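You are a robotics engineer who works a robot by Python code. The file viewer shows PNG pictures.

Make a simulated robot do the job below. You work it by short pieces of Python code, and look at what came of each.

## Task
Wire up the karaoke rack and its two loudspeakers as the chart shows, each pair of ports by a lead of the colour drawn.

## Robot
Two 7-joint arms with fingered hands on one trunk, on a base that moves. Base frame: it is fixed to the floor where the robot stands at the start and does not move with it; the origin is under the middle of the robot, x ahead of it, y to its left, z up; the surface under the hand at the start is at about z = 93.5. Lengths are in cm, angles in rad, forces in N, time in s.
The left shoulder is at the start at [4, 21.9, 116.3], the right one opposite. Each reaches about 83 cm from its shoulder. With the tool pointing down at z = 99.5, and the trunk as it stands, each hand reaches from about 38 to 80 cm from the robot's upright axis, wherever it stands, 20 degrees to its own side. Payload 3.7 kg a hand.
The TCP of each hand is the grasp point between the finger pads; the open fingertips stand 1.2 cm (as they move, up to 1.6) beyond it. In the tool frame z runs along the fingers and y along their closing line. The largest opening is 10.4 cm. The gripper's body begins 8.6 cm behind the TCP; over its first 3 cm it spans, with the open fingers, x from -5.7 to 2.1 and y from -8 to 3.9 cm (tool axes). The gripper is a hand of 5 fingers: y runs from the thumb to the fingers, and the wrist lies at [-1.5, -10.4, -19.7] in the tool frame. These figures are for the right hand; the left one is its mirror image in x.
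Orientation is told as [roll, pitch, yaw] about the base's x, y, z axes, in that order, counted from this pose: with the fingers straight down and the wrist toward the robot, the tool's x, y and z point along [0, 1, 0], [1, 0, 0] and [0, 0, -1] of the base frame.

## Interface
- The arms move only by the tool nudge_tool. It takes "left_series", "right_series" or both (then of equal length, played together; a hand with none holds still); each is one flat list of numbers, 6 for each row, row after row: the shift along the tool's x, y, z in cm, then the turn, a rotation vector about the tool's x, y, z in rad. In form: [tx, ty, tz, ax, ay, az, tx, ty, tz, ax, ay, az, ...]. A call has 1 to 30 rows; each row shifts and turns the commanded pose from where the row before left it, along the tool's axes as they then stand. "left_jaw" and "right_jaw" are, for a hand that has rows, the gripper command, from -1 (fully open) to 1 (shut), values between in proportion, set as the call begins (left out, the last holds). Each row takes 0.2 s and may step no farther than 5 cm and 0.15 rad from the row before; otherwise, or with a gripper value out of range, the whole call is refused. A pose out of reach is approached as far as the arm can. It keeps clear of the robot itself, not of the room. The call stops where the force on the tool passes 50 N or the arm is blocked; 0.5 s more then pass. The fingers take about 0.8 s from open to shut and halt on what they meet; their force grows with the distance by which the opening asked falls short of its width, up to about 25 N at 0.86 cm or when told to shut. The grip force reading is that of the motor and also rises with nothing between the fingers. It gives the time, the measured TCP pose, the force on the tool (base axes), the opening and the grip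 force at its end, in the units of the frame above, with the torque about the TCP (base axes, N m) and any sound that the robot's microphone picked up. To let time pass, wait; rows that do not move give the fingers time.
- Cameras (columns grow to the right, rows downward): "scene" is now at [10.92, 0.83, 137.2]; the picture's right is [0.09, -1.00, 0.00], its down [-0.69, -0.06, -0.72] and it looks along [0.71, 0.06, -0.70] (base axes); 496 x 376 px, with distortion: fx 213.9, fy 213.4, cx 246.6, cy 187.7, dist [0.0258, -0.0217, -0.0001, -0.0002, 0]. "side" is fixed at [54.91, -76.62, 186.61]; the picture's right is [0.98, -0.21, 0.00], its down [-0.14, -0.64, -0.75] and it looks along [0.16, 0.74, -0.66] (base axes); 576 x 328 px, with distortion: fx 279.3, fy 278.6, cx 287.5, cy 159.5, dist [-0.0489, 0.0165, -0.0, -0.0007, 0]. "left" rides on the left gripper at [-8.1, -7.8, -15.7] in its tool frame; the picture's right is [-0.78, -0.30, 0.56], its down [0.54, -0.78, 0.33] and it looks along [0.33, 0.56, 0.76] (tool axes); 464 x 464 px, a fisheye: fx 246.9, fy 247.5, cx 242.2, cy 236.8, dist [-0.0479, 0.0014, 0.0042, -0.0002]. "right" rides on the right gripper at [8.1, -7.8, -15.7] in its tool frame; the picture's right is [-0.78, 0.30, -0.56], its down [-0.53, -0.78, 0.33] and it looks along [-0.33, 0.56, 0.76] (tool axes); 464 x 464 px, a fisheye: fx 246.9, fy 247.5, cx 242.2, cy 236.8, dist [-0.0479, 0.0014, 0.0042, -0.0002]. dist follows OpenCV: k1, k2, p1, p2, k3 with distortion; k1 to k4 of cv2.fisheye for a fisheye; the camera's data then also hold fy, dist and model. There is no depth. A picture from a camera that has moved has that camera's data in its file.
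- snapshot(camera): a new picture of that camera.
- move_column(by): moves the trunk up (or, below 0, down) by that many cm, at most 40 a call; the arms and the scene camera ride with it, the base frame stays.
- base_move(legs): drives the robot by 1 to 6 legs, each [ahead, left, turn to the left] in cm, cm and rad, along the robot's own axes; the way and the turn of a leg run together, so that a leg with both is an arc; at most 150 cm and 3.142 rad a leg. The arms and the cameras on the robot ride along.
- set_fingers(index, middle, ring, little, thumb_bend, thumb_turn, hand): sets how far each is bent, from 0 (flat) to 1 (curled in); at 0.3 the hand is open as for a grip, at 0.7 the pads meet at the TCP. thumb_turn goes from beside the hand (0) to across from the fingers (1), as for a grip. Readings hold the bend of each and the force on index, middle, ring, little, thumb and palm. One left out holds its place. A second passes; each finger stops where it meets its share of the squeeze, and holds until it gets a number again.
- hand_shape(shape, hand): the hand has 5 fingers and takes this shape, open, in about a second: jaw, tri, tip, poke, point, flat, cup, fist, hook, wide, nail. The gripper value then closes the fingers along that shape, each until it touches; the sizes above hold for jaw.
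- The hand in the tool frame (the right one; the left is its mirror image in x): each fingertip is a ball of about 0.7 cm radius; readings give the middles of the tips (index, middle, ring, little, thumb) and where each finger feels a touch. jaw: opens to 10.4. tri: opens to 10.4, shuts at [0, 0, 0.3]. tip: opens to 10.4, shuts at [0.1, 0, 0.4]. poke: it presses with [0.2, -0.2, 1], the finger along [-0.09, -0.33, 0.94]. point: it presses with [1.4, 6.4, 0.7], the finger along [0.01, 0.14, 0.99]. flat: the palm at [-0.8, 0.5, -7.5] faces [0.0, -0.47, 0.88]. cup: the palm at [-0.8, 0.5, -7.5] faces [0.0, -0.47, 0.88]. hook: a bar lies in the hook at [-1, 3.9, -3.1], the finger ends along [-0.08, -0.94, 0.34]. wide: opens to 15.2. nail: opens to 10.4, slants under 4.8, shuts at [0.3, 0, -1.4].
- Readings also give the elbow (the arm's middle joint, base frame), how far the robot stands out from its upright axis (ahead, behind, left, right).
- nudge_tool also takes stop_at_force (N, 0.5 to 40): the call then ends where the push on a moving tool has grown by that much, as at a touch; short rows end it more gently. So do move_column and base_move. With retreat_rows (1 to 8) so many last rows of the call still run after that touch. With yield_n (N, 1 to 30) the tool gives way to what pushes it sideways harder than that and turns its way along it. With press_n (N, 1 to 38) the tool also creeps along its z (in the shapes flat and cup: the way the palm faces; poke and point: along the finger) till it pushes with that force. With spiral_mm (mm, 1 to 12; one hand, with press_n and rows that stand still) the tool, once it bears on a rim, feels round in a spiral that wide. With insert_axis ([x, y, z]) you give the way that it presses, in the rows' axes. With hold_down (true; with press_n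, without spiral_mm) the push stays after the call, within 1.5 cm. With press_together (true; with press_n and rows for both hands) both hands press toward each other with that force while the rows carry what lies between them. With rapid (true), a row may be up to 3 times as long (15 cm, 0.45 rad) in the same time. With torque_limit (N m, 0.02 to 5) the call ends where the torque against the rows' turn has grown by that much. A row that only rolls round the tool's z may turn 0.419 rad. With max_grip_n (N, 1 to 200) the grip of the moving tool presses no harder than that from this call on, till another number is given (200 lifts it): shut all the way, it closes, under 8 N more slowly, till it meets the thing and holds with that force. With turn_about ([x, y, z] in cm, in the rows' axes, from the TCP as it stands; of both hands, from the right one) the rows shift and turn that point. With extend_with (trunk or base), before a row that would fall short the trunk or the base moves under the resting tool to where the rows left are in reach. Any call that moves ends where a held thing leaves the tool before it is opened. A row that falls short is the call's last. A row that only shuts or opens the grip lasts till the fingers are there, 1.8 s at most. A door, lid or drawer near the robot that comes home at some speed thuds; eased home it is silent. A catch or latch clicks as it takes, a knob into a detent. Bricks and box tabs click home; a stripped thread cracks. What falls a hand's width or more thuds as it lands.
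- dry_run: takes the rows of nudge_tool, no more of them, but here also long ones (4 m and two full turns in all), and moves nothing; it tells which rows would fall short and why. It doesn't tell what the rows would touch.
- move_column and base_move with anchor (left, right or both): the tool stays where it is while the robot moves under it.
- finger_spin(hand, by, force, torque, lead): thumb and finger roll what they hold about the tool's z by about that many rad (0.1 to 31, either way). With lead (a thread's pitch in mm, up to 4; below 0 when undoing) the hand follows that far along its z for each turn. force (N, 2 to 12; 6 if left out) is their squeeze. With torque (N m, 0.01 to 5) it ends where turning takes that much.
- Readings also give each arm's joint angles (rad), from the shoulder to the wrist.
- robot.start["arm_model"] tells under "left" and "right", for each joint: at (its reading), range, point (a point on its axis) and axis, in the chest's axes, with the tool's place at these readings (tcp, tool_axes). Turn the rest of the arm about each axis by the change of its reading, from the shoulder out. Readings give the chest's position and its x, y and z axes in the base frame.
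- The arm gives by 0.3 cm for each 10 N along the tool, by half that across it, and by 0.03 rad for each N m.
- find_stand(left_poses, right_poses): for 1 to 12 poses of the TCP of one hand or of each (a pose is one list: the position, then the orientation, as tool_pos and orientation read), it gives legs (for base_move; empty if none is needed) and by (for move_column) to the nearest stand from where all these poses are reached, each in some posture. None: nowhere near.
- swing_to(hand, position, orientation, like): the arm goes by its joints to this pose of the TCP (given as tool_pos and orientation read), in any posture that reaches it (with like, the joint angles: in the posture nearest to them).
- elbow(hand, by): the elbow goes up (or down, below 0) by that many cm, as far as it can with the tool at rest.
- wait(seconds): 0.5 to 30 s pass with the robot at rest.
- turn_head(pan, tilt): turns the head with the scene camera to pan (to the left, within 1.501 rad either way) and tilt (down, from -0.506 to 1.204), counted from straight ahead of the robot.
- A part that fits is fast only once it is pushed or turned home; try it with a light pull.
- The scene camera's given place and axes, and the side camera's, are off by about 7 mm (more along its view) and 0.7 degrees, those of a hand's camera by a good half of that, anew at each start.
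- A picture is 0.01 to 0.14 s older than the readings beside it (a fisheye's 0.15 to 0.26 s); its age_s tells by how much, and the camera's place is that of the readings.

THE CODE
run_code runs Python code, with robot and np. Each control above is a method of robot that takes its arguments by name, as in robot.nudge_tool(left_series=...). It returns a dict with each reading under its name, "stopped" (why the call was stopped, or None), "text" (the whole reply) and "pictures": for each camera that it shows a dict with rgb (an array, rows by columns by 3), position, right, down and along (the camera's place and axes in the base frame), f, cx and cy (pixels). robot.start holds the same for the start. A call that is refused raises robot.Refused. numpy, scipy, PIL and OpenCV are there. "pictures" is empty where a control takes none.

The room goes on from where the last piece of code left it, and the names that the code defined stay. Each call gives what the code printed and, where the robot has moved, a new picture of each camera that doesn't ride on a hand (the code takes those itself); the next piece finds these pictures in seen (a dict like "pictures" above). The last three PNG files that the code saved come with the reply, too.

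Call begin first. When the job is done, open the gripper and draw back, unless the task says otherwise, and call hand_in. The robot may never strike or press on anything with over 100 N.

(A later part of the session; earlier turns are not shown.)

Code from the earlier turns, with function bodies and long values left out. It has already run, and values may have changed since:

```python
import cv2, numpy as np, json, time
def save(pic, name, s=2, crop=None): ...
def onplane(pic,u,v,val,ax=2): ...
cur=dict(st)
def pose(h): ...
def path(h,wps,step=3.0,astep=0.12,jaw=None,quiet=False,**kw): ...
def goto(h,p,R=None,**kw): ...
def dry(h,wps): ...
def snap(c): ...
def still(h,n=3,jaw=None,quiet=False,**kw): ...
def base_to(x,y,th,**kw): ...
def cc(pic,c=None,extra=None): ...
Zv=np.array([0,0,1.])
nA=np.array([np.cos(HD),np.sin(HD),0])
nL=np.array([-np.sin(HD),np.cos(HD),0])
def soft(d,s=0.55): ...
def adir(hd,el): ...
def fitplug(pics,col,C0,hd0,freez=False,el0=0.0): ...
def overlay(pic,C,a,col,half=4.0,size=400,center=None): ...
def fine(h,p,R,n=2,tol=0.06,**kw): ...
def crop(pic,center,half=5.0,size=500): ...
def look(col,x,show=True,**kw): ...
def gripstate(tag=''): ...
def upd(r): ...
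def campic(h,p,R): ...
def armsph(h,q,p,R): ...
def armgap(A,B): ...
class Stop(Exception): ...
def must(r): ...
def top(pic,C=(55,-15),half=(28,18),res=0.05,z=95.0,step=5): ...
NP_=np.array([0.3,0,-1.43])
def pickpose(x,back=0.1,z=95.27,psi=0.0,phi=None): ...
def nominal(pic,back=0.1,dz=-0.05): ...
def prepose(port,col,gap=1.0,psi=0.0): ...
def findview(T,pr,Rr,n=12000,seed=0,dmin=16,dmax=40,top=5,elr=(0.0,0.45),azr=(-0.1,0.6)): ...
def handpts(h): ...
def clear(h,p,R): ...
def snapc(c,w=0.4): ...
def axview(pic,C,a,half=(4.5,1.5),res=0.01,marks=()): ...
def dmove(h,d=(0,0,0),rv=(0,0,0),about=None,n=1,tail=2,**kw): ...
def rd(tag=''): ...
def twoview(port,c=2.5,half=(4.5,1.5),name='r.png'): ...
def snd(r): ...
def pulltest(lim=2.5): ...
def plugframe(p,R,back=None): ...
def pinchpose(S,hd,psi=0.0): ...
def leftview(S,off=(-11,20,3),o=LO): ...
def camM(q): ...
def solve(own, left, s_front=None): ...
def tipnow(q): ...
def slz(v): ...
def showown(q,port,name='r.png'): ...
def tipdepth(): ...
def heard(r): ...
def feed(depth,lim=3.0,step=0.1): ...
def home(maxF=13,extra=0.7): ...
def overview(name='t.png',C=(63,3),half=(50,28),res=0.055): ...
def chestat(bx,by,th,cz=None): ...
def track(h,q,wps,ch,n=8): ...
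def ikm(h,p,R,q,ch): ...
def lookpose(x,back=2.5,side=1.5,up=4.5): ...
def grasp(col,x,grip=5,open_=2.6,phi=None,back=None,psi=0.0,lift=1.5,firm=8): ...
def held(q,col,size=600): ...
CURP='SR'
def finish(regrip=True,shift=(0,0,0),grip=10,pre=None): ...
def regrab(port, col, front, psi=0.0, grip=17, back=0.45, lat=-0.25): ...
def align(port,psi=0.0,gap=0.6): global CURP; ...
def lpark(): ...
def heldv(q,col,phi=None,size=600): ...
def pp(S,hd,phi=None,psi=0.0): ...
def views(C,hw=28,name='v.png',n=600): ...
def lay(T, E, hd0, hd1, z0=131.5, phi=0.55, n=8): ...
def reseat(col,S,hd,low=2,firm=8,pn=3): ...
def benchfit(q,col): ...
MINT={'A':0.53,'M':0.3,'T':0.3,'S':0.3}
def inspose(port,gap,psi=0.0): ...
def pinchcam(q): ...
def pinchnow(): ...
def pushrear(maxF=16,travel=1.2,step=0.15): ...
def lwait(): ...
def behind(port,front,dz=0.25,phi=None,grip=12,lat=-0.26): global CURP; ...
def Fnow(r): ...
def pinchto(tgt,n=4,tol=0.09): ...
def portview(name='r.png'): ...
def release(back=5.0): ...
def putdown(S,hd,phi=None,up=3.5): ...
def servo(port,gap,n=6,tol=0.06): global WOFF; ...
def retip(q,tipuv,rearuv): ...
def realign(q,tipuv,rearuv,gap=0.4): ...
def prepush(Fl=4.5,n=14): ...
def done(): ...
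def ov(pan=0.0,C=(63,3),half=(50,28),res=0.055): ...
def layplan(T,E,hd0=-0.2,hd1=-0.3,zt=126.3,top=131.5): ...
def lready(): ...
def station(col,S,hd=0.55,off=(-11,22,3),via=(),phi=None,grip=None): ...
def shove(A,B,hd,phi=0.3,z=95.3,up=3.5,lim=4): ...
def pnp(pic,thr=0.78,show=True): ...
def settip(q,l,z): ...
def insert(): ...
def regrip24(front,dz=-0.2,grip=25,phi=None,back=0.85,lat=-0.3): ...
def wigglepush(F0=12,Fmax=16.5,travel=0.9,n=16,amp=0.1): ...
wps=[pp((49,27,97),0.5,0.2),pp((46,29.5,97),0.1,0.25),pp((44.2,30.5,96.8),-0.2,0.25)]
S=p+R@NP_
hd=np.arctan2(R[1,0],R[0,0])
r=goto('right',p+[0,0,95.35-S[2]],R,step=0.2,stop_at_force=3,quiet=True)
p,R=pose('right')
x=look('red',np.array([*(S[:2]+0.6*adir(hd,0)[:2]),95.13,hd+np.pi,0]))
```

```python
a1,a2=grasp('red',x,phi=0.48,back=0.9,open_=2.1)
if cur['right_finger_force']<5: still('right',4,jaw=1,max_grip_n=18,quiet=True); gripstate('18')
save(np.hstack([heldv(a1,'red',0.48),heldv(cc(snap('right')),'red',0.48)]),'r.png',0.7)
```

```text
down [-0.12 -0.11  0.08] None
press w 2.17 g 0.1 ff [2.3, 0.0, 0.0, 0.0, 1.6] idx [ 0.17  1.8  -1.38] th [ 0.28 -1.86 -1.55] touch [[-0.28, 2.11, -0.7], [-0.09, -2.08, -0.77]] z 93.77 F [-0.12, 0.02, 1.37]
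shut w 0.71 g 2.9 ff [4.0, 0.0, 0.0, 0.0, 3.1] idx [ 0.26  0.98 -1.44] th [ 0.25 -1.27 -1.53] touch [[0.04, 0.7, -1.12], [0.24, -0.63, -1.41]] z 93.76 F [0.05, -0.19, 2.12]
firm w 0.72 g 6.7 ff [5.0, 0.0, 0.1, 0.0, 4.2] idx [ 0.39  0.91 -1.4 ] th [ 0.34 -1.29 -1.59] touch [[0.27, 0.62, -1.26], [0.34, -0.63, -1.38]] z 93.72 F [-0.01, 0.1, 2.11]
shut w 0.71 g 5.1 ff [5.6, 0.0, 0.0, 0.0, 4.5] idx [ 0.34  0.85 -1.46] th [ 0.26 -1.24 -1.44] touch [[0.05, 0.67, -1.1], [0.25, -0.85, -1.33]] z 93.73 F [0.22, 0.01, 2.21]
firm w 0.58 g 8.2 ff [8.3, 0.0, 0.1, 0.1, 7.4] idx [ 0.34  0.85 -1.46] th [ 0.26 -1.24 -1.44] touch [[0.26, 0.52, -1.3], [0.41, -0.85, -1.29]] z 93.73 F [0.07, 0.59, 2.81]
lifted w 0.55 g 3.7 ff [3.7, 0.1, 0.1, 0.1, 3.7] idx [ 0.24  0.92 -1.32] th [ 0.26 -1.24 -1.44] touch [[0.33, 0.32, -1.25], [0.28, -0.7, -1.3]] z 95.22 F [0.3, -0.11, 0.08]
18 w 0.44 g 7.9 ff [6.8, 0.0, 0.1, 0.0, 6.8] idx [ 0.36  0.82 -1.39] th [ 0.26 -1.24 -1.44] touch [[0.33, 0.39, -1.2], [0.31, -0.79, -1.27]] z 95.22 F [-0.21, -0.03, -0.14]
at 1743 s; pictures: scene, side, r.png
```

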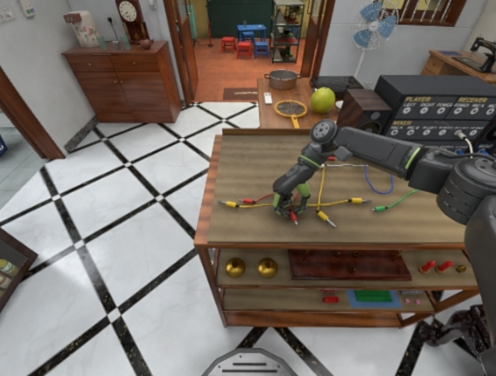

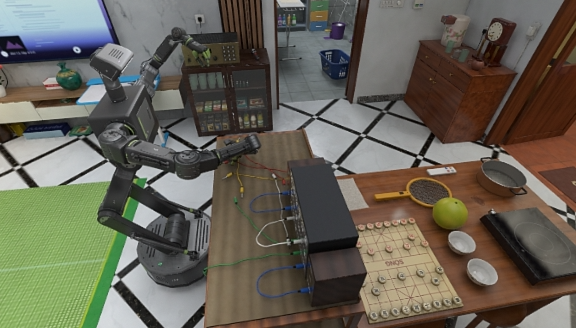

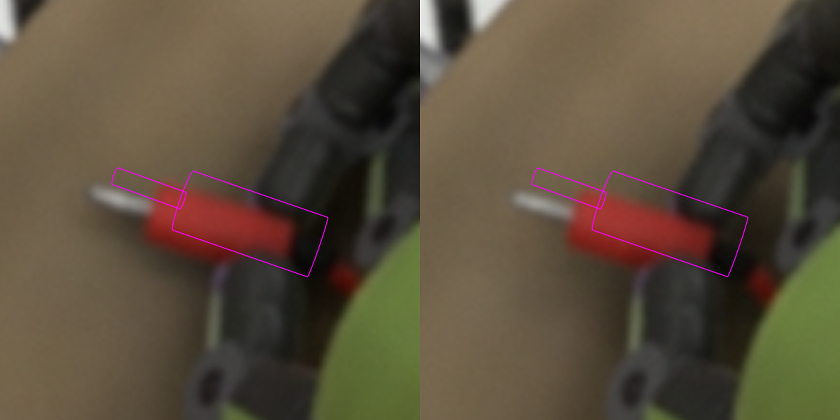

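```python
w=[pp((50,29,106),3.0,0.55),pp((55,28,119),2.3,0.6),pp((59,27,128),1.6,0.6),pp((56,29,132),0.9,0.6)]
r=dry('right',w)
must(path('right',w,step=1.5,astep=0.1,quiet=True)); gripstate()
s1=snap('scene'); save(s1['rgb'],'s.png',1.5)
```

```text
every row is in reach
right fingertips at the last pose, as now bent (base frame): [[56.8, 28.7, 131.9], [53.7, 26.5, 134.9], [52.6, 25.2, 134.5], [51.7, 24.4, 134.3], [55.0, 29.8, 132.0]]
 w 0.48 g 8.2 ff [8.1, 0.0, 0.1, 0.0, 8.1] idx [ 0.51  0.85 -1.28] th [ 0.26 -1.24 -1.44] touch [[0.41, 0.4, -1.0], [0.42, -0.87, -1.25]] z 130.47 F [-0.21, -0.03, -0.14]
at 1750 s; pictures: scene, side, s.png
```

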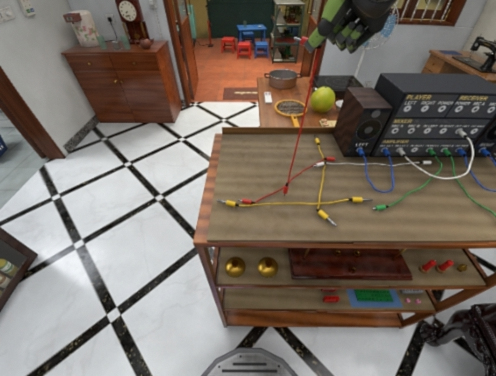

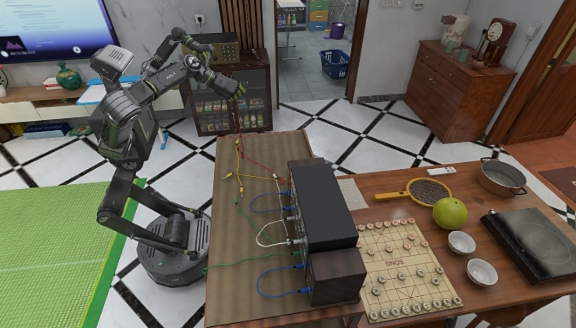

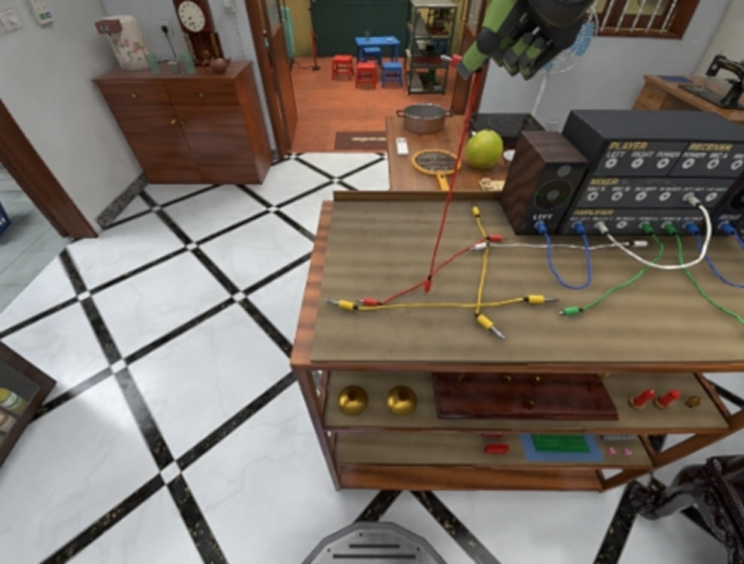

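```python
must(path('right',[pp((49,33,132.5),0.7,0.6)],step=1.5,quiet=True))
base_to(3.7,9,-0.054); print(cur['robot x, y, heading'])
w=layplan((48,3),(60,-32,109),hd0=0.3,hd1=0.2,zt=126.5)
r=dry('right',w)
if 'every row' in r['text']:
    must(path('right',w[:1],step=1.2,astep=0.08,quiet=True)); upd(robot.wait(seconds=1.0))
    must(path('right',w[1:],step=1.3,astep=0.08,quiet=True))
    lready(); station('red',(60,-32,109.5),hd=0.4)
```

```text
base [3.53, 9.51, -0.058] None [49.2, 31.8, 61.6, 41.4]
[3.53, 9.51, -0.058]
every row is in reach
right fingertips at the last pose, as now bent (base frame): [[60.2, -32.5, 109.0], [56.6, -32.2, 112.1], [54.8, -32.4, 111.9], [53.5, -32.5, 111.8], [59.6, -30.5, 109.1]]
dist 25.1 M [[0.9, -0.43], [-0.14, 0.99]]
station w 0.45 g 8.2 ff [7.3, 0.0, 0.0, 0.1, 7.2] idx [ 0.38  0.83 -1.29] th [ 0.29 -1.19 -1.54] touch [[0.29, 0.41, -1.18], [0.35, -0.71, -1.22]] z 108.13 F [-0.13, 0.4, -0.24]
at 1783 s; pictures: scene, side, insp.png
```

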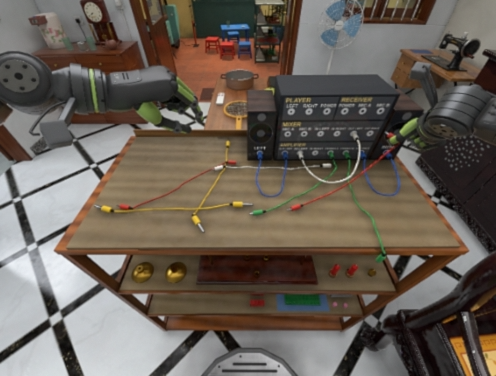

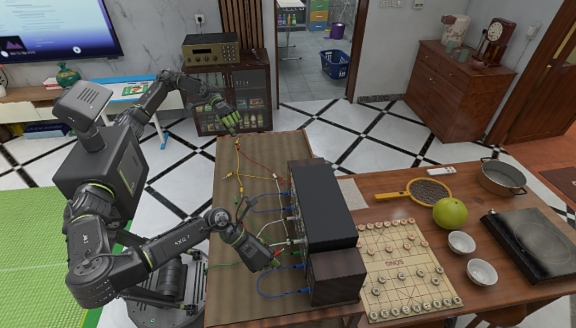

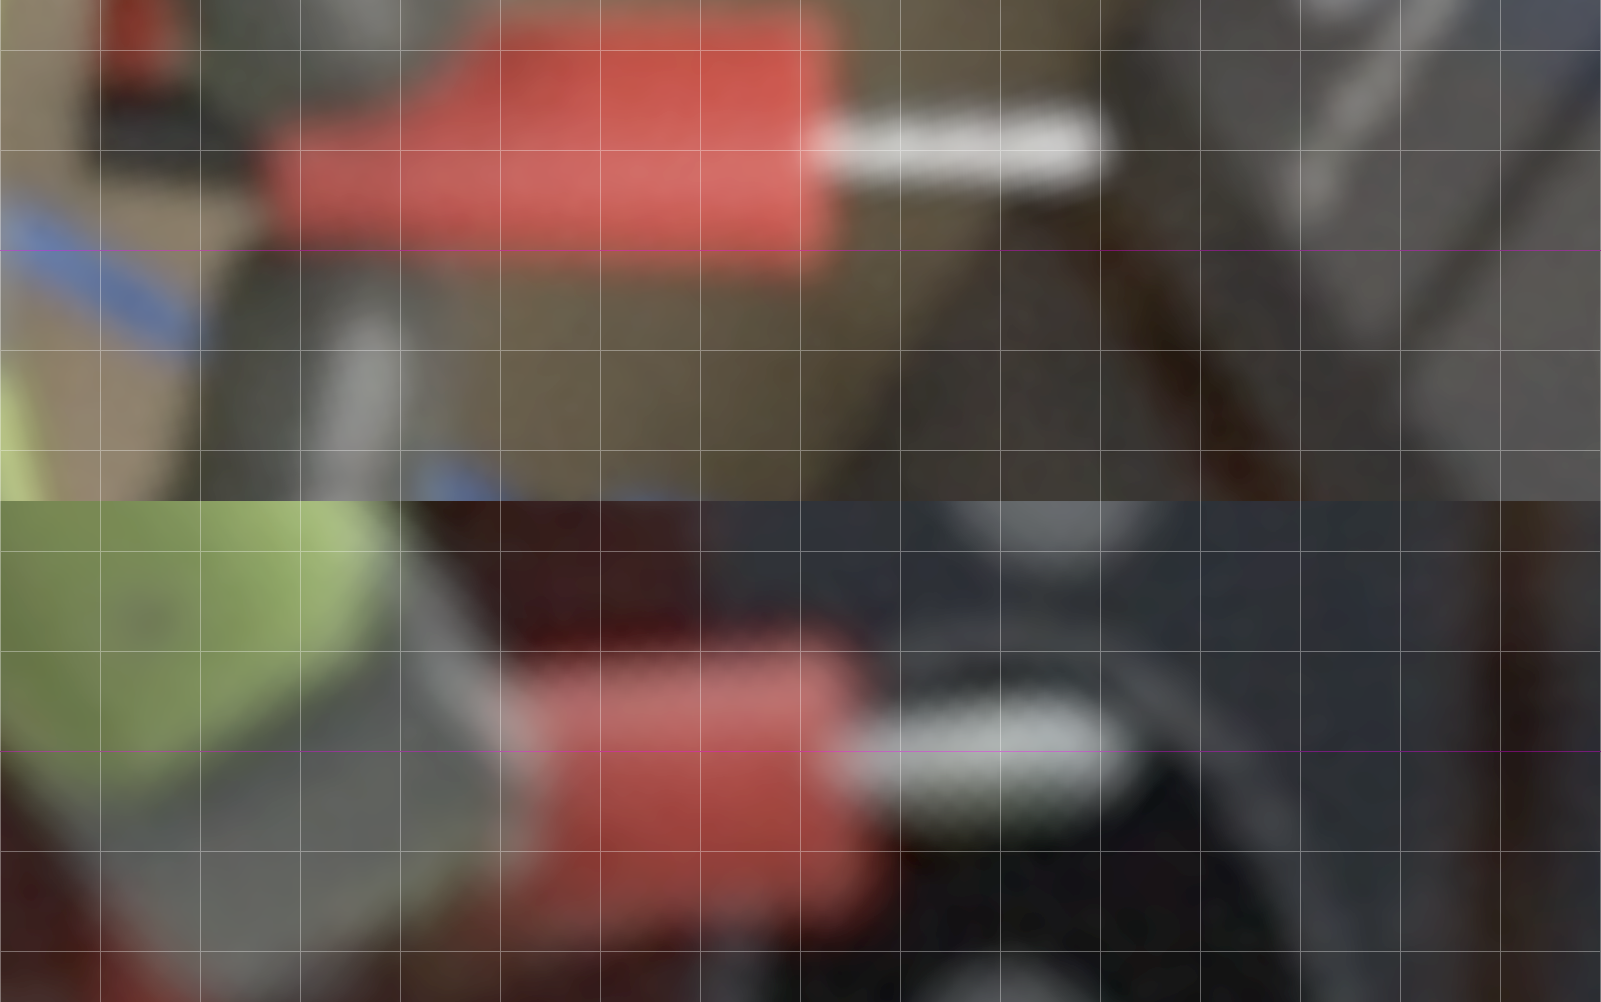

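```python
solve([(545,140),(1105,147)],[(560,802),(1120,751)])
WOFF=np.array([-0.45,0.05])
q,e=align('M6',gap=0.5)
```

```text
in hand: centre [ 0.22  0.52 -0.18] dir [0.995, 0.029, 0.096] tip [2.95 0.6  0.08]
clear (1.1, 10.2)
 tip [-1.05 -0.32 -0.08] by readings [-0.89  0.04 -0.15] dir [-0.002, -0.001] 6
 tip [-0.47  0.02  0.05] by readings [-0.39  0.27  0.05] dir [-0.001, -0.0] 5
 w 0.45 g 8.1 ff [6.9, 0.1, 0.0, 0.0, 6.9] idx [ 0.38  0.83 -1.29] th [ 0.29 -1.19 -1.54] touch [[0.28, 0.43, -1.22], [0.29, -0.68, -1.14]] z 104.0 F [0.12, -0.07, 0.29]
at 1788 s; pictures: scene, side, al.png
```

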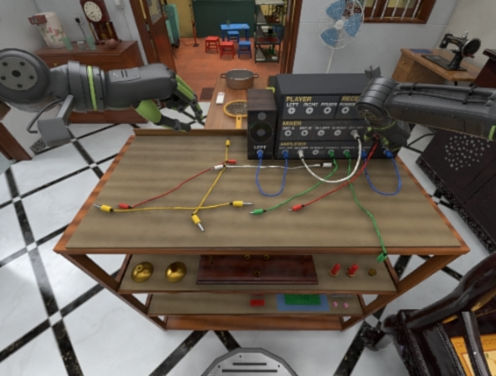

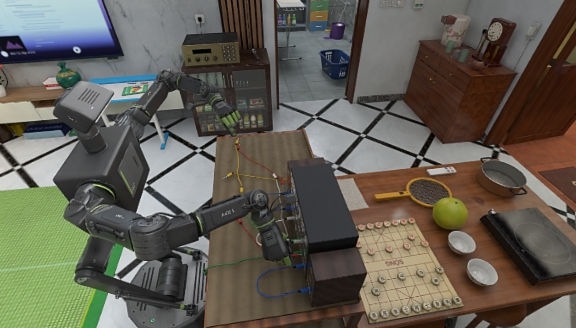

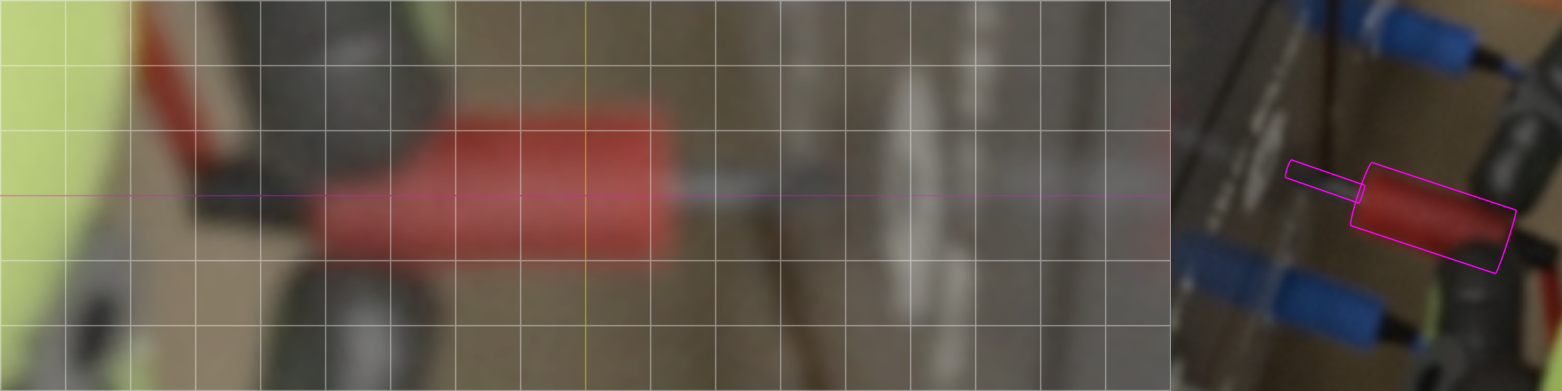

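```python
settip(q,0.09,0.04); q,e=servo(CURP,0.4); print(insert())
```

```text
tip [-0.47  0.08  0.04] by readings [-0.47  0.08  0.04] dir [-0.002, -0.001] 5
 tip [-0.34  0.06  0.01] by readings [-0.25  0.13  0.12] dir [-0.002, -0.001] 5
 tip [-0.47  0.01 -0.03] by readings [-0.43  0.12  0.1 ] dir [-0.002, -0.001] 5
feed [ 0.48 -0.11 -0.04] F [-0.8   0.85  0.02] stopped
  pre [ 0.42 -0.12  0.05] F [-2.72  0.05  0.02] g 19.4
  pre [ 0.66  0.01 -0.1 ] F [-3.05  2.39  0.2 ] g 21.8
  pre [ 0.79 -0.03 -0.05] F [-2.62  2.04  0.08] g 22.4
  pre [ 0.87  0.19 -0.03] F [-2.6   1.25 -0.09] g 22.8
  pre [0.87 0.05 0.11] F [-4.92  1.5  -0.21] g 22.0
  pre [1.09 0.11 0.04] F [-6.52  1.22 -0.34] g 22.1
  pinch [-2.37 -0.34 -0.07] readings [-1.83 -0.26 -0.01]
  pinch [-2.7  -0.36  0.25] readings [-1.99 -0.25  0.11]
  pinch [-2.41 -0.02 -0.07] readings [-1.7  -0.13 -0.16]
  pinch [-2.38 -0.29 -0.13] readings [-1.76 -0.31 -0.15]
regrip w 0.35 g 24.9 ff [23.6, 0.0, 0.1, 0.1, 23.5] idx [ 0.42  0.73 -1.31] th [ 0.26 -1.34 -1.5 ] touch [[0.38, 0.38, -1.37], [0.35, -0.9, -1.48]] z 103.61 F [-0.31, 0.23, 0.66]
   [0.22 0.   0.09] t 0.05 F [-3.6  -0.93  0.9 ]
   [ 0.22 -0.09  0.09] t 0.21 F [-7.16  0.86  0.27]
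   [0.17 0.   0.  ] t 0.17 F [-10.57   1.7    0.67]
   [0.   0.1  0.09] t 0.20 F [-10.73   0.18  -1.46]
   [ 0.    0.   -0.09] t 0.41 F [-10.64  -0.19  -0.83]
   [0.  0.  0.1] t 0.41 F [-10.91  -0.68  -0.59]
   [0.  0.1 0. ] t 0.44 F [-10.86  -1.75  -0.74]
   [ 0.   -0.14 -0.  ] t 0.49 F [-7.96  0.   -1.73]
   [ 0.14  0.   -0.09] t 0.58 F [-8.62  0.38 -1.09]
   SOUND ['heard: snap']
   [0.12 0.   0.  ] t 0.74 F [-7.93  0.31 -0.29]
pull s,l,z [-0.84 -0.35 -1.58] rot [-0.004, -0.048, 0.004] F [3.48, -1.01, -1.12] None
open w 2.13 g 0.0 ff [0.1, 0.0, 0.1, 0.1, 1.9] idx [ 0.32  1.68 -1.38] th [ 0.21 -1.83 -1.53] touch [[-0.08, -4.89, -1.77]] z 103.66 F [0.69, -0.82, 0.34]
pinch [-7.65 -0.24  2.66] [-7.11 -0.41  2.72] (6, array([-0.54,  0.18]), np.float64(0.05))
True
at 1834 s; pictures: scene, side, r.png
```

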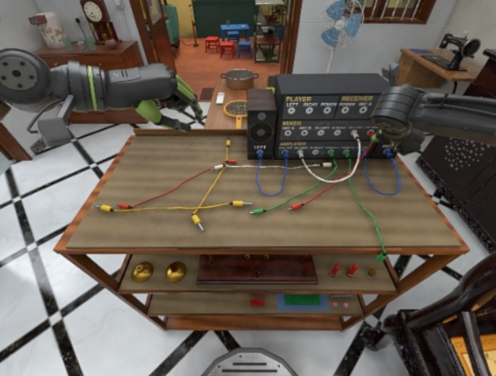

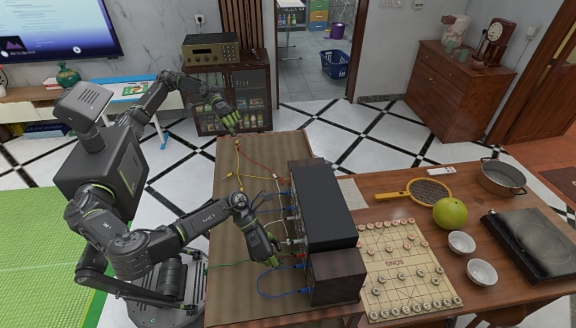

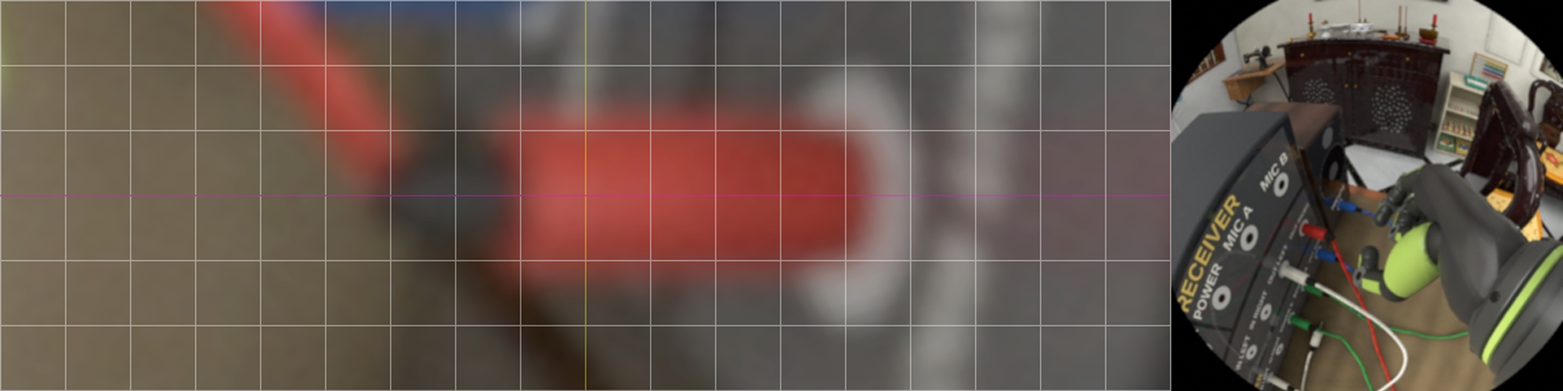

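```python
lpark()
p,R=pose('right'); must(path('right',[(p+np.array([-6,0,5]),R),pp((48,-22,110),1.0)],step=2.5,quiet=True))
s=cc(snap('scene')); P=onplane(s,295,208.5,95.1); print(P)
x=look('red',np.array([P[0],P[1],95.13,1.95,0]))
```

```text
[49.36 -5.59 95.1 ]
plug [50.21 -5.86 95.13  1.88  0.  ] 0.091
at 1844 s; pictures: scene, side, look.png
```

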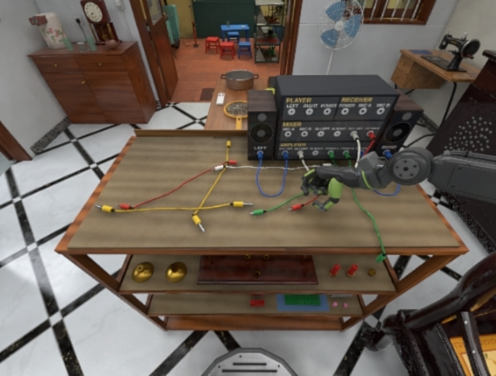

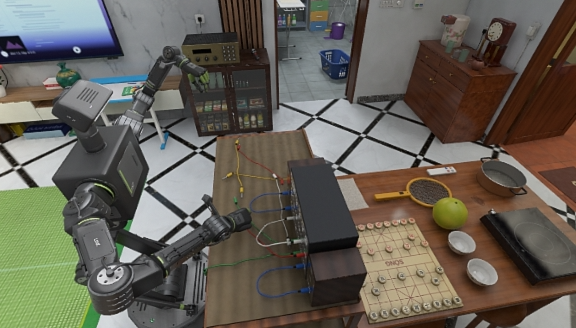

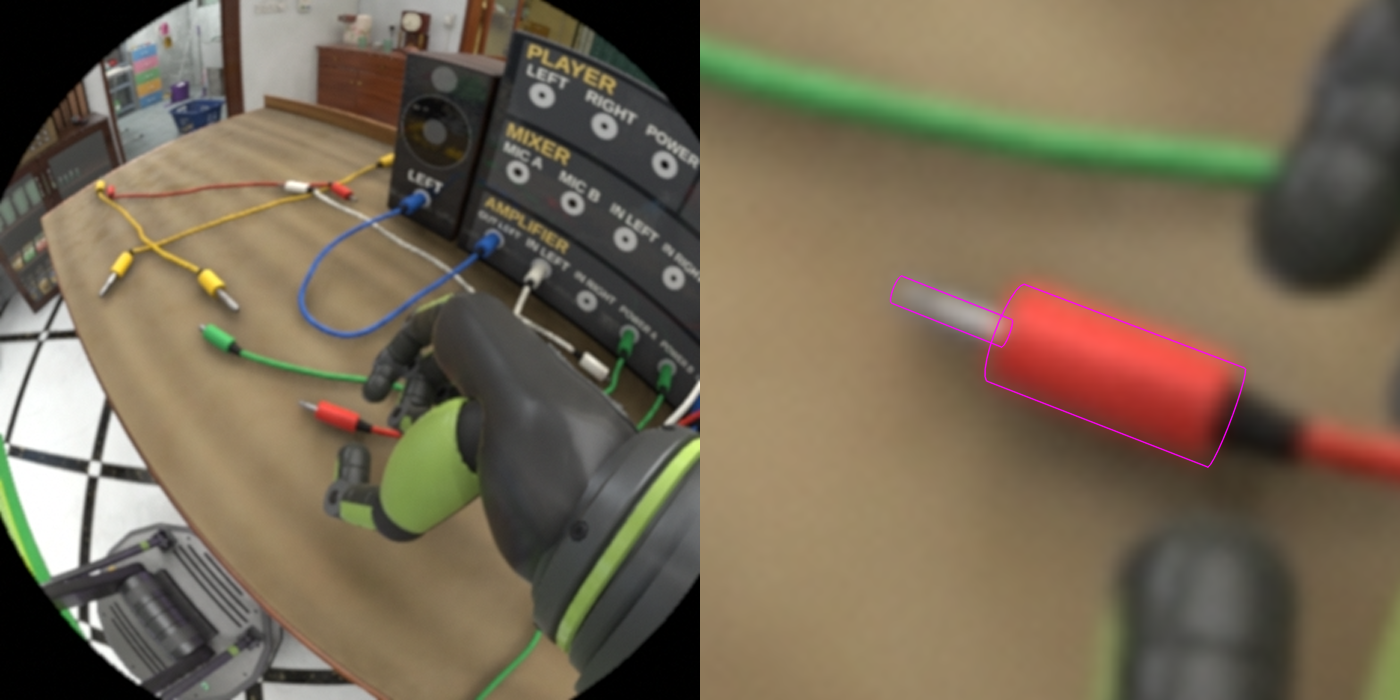

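```python
a1,a2=grasp('red',x,back=0.9,open_=2.1)
if cur['right_finger_force']<5: still('right',4,jaw=1,max_grip_n=18,quiet=True); gripstate('18')
w=[pp((47,-13,98),1.9),pp((45,-24,101),1.7),pp((47,-26,110),1.3),pp((54,-20,110),0.7)]
r=dry('right',w)
if 'every row' in r['text']:
    must(path('right',w,step=1.2,astep=0.08,quiet=True)); gripstate()
    _=views((57,-22,102),hw=20)
```

```text
down [-0.05 -0.1   0.16] None
press w 2.12 g 0.1 ff [0.0, 0.1, 0.0, 0.0, 0.6] idx [ 0.27  1.85 -1.44] th [ 0.17 -1.85 -1.48] touch [[-0.22, -2.04, -0.67]] z 94.02 F [0.05, 0.51, 1.42]
shut w 0.66 g 5.0 ff [3.7, 0.0, 0.0, 0.1, 3.9] idx [ 0.39  0.93 -1.41] th [ 0.34 -1.31 -1.46] touch [[0.32, 0.45, -1.26], [0.17, -0.77, -1.18]] z 93.9 F [0.57, 0.2, 1.79]
firm w 0.57 g 7.9 ff [6.6, 0.0, 0.0, 0.1, 6.6] idx [ 0.39  0.93 -1.41] th [ 0.34 -1.31 -1.46] touch [[0.29, 0.4, -1.14], [0.17, -0.67, -1.26]] z 93.92 F [0.96, 0.33, 1.92]
lifted w 0.54 g 7.4 ff [6.8, 0.1, 0.0, 0.0, 6.7] idx [ 0.44  0.75 -1.3 ] th [ 0.19 -1.21 -1.46] touch [[0.33, 0.43, -1.3], [0.37, -0.77, -1.27]] z 95.23 F [0.05, -0.32, -0.01]
every row is in reach
right fingertips at the last pose, as now bent (base frame): [[54.5, -20.5, 110.0], [51.2, -21.9, 113.2], [49.6, -22.8, 112.9], [48.7, -23.6, 112.7], [52.9, -19.0, 110.0]]
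 w 0.53 g 7.8 ff [6.8, 0.0, 0.0, 0.1, 6.6] idx [ 0.44  0.75 -1.3 ] th [ 0.19 -1.21 -1.46] touch [[0.31, 0.35, -1.19], [0.32, -0.77, -1.18]] z 108.66 F [0.05, -0.32, -0.01]
at 1862 s; pictures: scene, side, v.png
```

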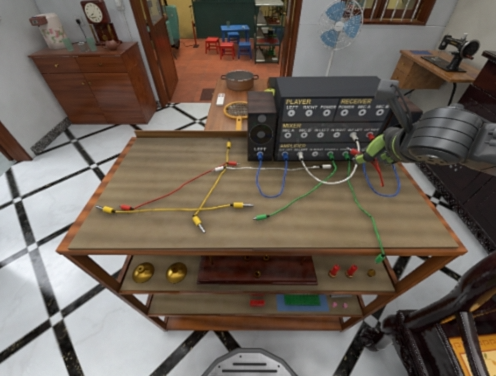

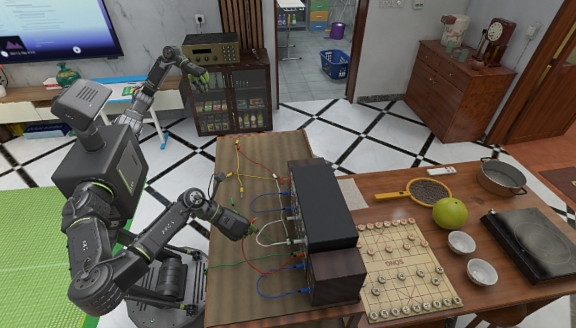

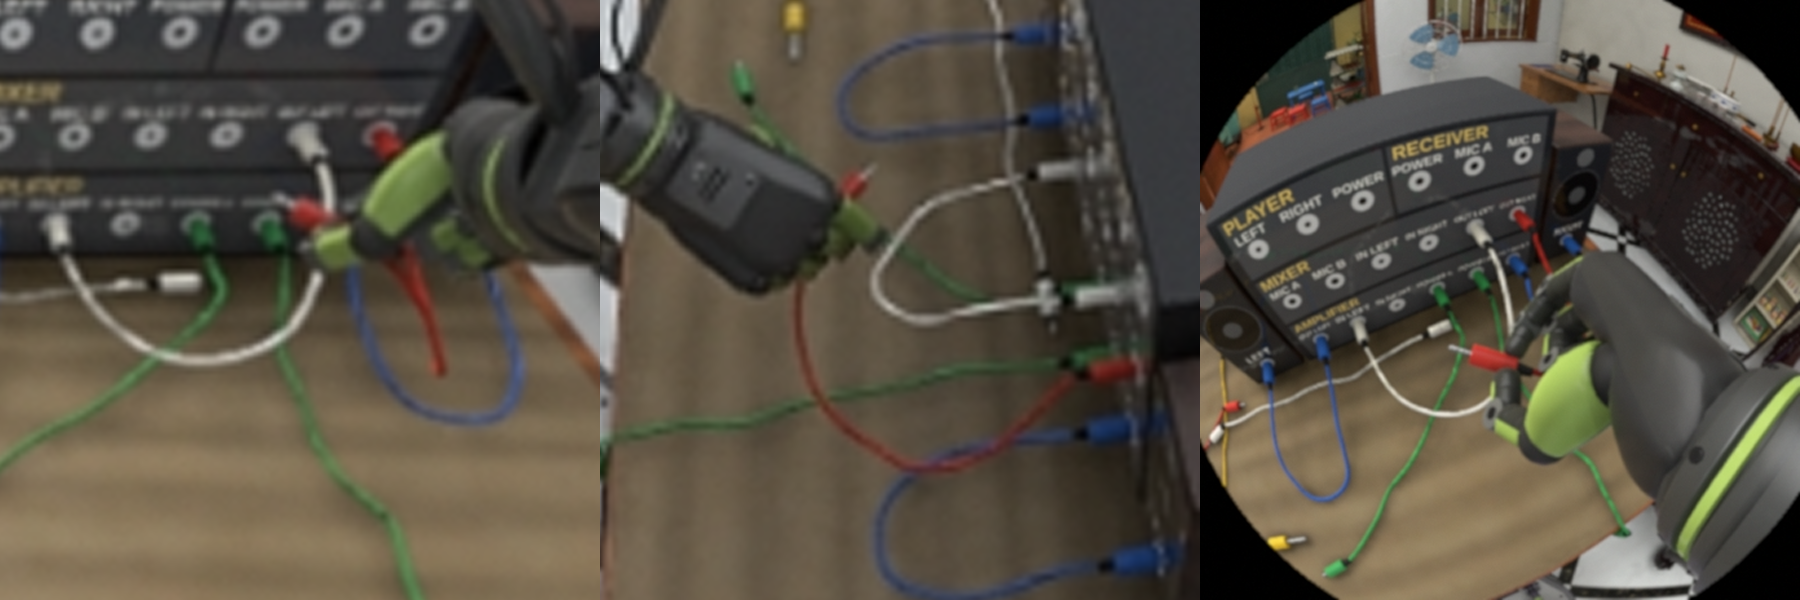

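```python
base_to(3.7,14,-0.054,anchor='right')
lready(); station('red',(57,-17.5,106),hd=0.4)
```

```text
base [3.4, 13.74, -0.063] None [55.4, 31.5, 61.7, 58.3]
dist 25.2 M [[0.9, -0.43], [-0.12, 0.99]]
station w 0.53 g 7.7 ff [6.8, 0.1, 0.0, 0.0, 6.6] idx [ 0.44  0.75 -1.3 ] th [ 0.19 -1.21 -1.46] touch [[0.28, 0.44, -1.06], [0.28, -0.76, -1.25]] z 104.75 F [0.23, 0.13, -0.29]
at 1876 s; pictures: scene, side, insp.png
```

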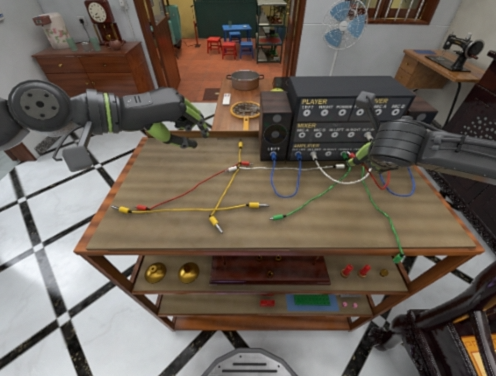

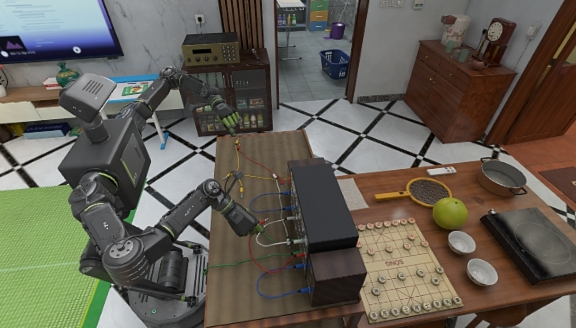

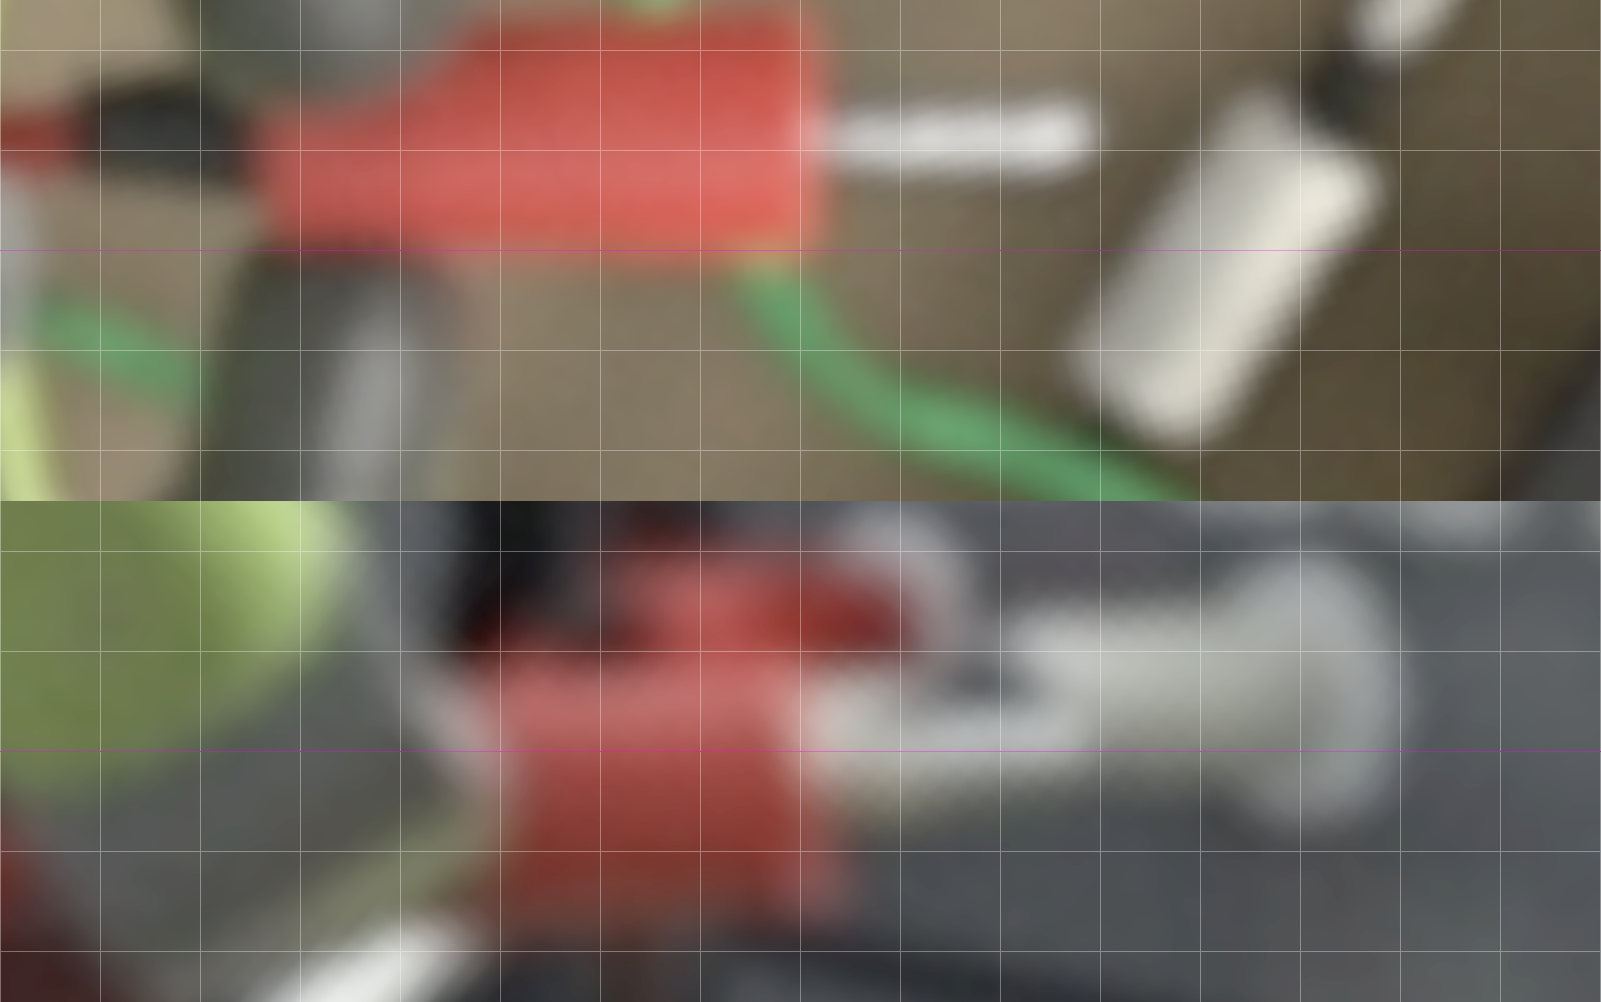

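```python
solve([(535,137),(1095,135)],[(550,804),(1095,747)])
MINT['A']=0.49; WOFF=np.array([-0.42,0.05])
p,R=inspose('A3',1.0); must(path('right',[(p-nA*2.5+Zv*5,R)],step=1.2,astep=0.08,quiet=True))
q,e=align('A3',gap=0.5)
```

```text
in hand: centre [ 0.17  0.53 -0.2 ] dir [0.992, 0.054, 0.112] tip [2.9  0.68 0.11]
clear (-1.0, 2.9)
 tip [-1.13 -0.29  0.13] by readings [-1.06 -0.19  0.18] dir [-0.001, 0.049] 9
 tip [-0.45 -0.08 -0.08] by readings [-0.47  0.14 -0.02] dir [-0.0, 0.05] 9
 tip [-0.43 -0.03  0.02] by readings [-0.4   0.3   0.02] dir [-0.0, 0.05] 9
 w 0.52 g 7.6 ff [6.9, 0.0, 0.1, 0.0, 6.5] idx [ 0.44  0.75 -1.3 ] th [ 0.19 -1.21 -1.46] touch [[0.28, 0.44, -1.09], [0.36, -0.79, -1.19]] z 96.65 F [-0.08, -0.29, -0.23]
at 1883 s; pictures: scene, side, al.png
```

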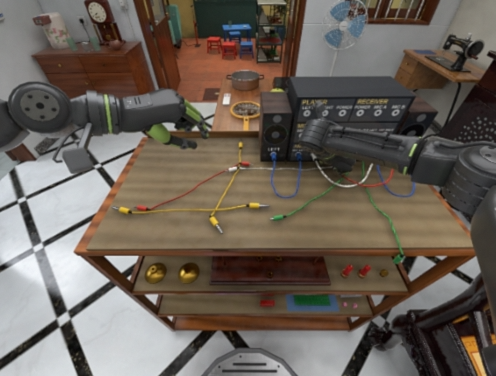

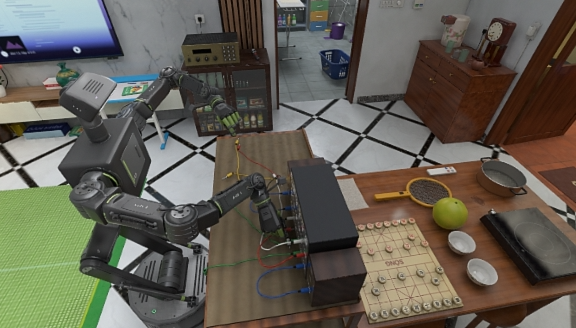

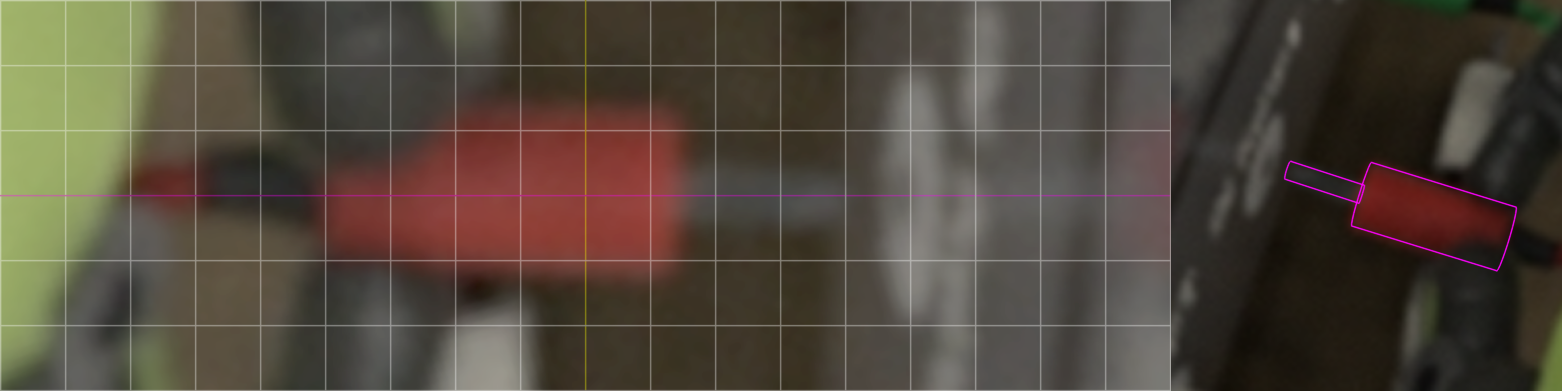

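```python
print(insert())
```

```text
feed [ 0.62 -0.1  -0.03] F [-0.67  0.11 -0.31] stopped
  pre [ 0.55 -0.04  0.09] F [-2.73  0.53 -0.25] g 22.2
  pre [ 0.67 -0.03  0.1 ] F [-2.14  1.03 -0.05] g 21.8
  pre [0.87 0.03 0.07] F [-2.07  0.53 -0.21] g 18.6
  pre [0.88 0.04 0.07] F [-3.43  1.71 -0.51] g 21.9
  pre [ 0.96 -0.01  0.08] F [-6.39  1.25 -0.13] g 22.4
  pinch [-2.73 -0.26  0.05] readings [-2.16 -0.28 -0.  ]
  pinch [-2.55 -0.27 -0.08] readings [-2.07 -0.3  -0.09]
regrip w 0.52 g 24.9 ff [21.1, 0.0, 0.0, 0.0, 21.1] idx [ 0.35  0.88 -1.34] th [ 0.32 -1.28 -1.48] touch [[0.38, 0.43, -1.16], [0.39, -0.72, -1.33]] z 96.49 F [-0.52, -0.31, 0.31]
   [0.22 0.   0.  ] t 0.11 F [-4.7   0.84  0.34]
   [0.22 0.   0.  ] t 0.04 F [-8.8   0.15  0.61]
   [ 0.11 -0.    0.09] t 0.23 F [-10.55   0.45   0.03]
   [0.  0.  0.1] t 0.24 F [-10.72  -0.32  -0.03]
   [0.  0.1 0. ] t 0.24 F [-9.65 -1.02 -0.31]
   [ 0.1  -0.09  0.  ] t 0.28 F [-11.06  -0.1   -0.75]
   [-0.  -0.1  0. ] t 0.27 F [-9.26  0.79 -0.23]
   [ 0.1 -0.   0. ] t 0.29 F [-10.48   1.45  -1.38]
   [ 0.    0.09 -0.09] t 0.39 F [-10.89   0.14   0.44]
   [ 0.   0.  -0.1] t 0.41 F [-11.47  -0.15   2.24]
   [0.   0.   0.14] t 0.41 F [-12.07   0.78   0.05]
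   [-0.  -0.1  0. ] t 0.41 F [-11.43   0.56  -0.2 ]
   [0.  0.1 0. ] t 0.41 F [-11.42   1.47  -0.09]
   [0.   0.09 0.  ] t 0.42 F [-11.76   0.2    1.06]
   [0.   0.   0.11] t 0.43 F [-11.26  -0.18  -1.4 ]
   [ 0.    0.   -0.09] t 0.44 F [-11.23  -1.17  -0.66]
   [-0.  -0.1 -0. ] t 0.47 F [-10.47   0.47  -0.62]
   [0.  0.  0.1] t 0.47 F [-10.22   0.88  -0.59]
 w 0.55 g 24.9 ff [22.6, 0.0, 0.0, 0.1, 23.5] idx [ 0.35  0.88 -1.34] th [ 0.08 -1.15 -1.64] touch [[0.35, 0.49, -1.2], [0.17, -0.71, -1.3]] z 96.53 F [-10.15, 1.49, -0.59]
pinch [-2.06 -0.32 -0.07] [-1.6  -0.26 -0.03] (8, array([-0.41, -0.02]), np.float64(0.19))
False
at 1922 s; pictures: scene, side, r.png
```

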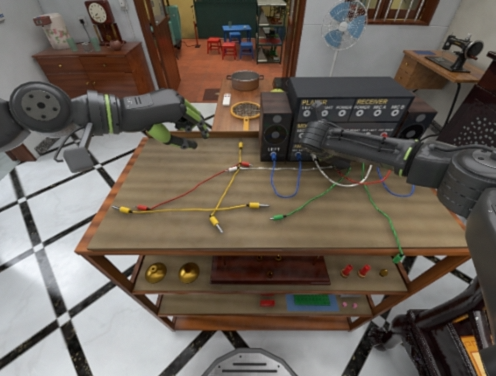

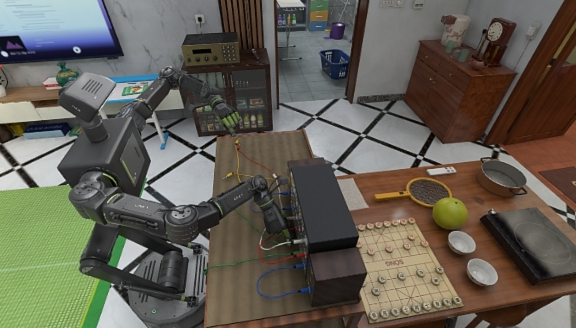

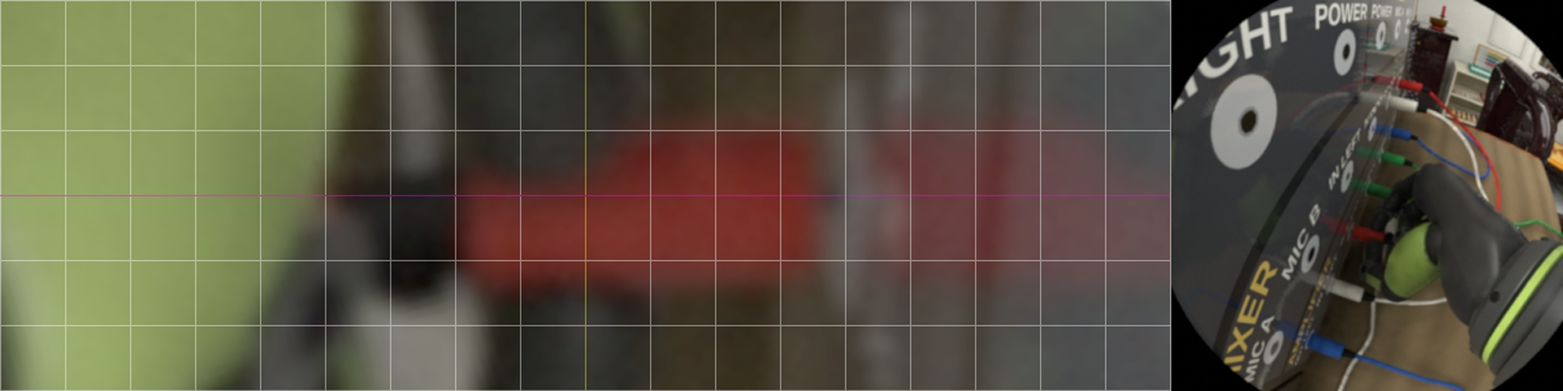

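```python
dmove('right',d=0.1*nL,n=1,tail=2)
ok=wigglepush(F0=15,Fmax=19,travel=0.55,n=8); print(ok); gripstate()
q=done() if ok else portview()
```

```text
SOUND ['heard: snap']
   [0.22 0.   0.  ] t 0.21 F [-9.47 -0.52 -1.63]
True
 w 0.54 g 25.1 ff [23.3, 0.0, 0.0, 0.1, 22.6] idx [ 0.35  0.88 -1.34] th [ 0.14 -1.11 -1.63] touch [[0.32, 0.49, -1.24], [0.26, -0.69, -1.27]] z 96.68 F [-9.48, 0.05, -1.63]
pull s,l,z [-1.06 -0.23 -1.32] rot [-0.0, 0.0, -0.001] F [3.08, -1.83, -0.48] None
open w 1.95 g 0.1 ff [0.0, 0.0, 0.1, 0.0, 1.4] idx [ 0.35  1.7  -1.39] th [ 0.32 -1.65 -1.63] touch [[-0.09, -4.66, -1.58]] z 96.68 F [-0.1, -0.4, 0.06]
pinch [-7.9  -0.15  2.86] [-7.39 -0.14  2.82] (9, array([-0.46,  0.01]), np.float64(0.05))
at 1933 s; pictures: scene, side, r.png
```

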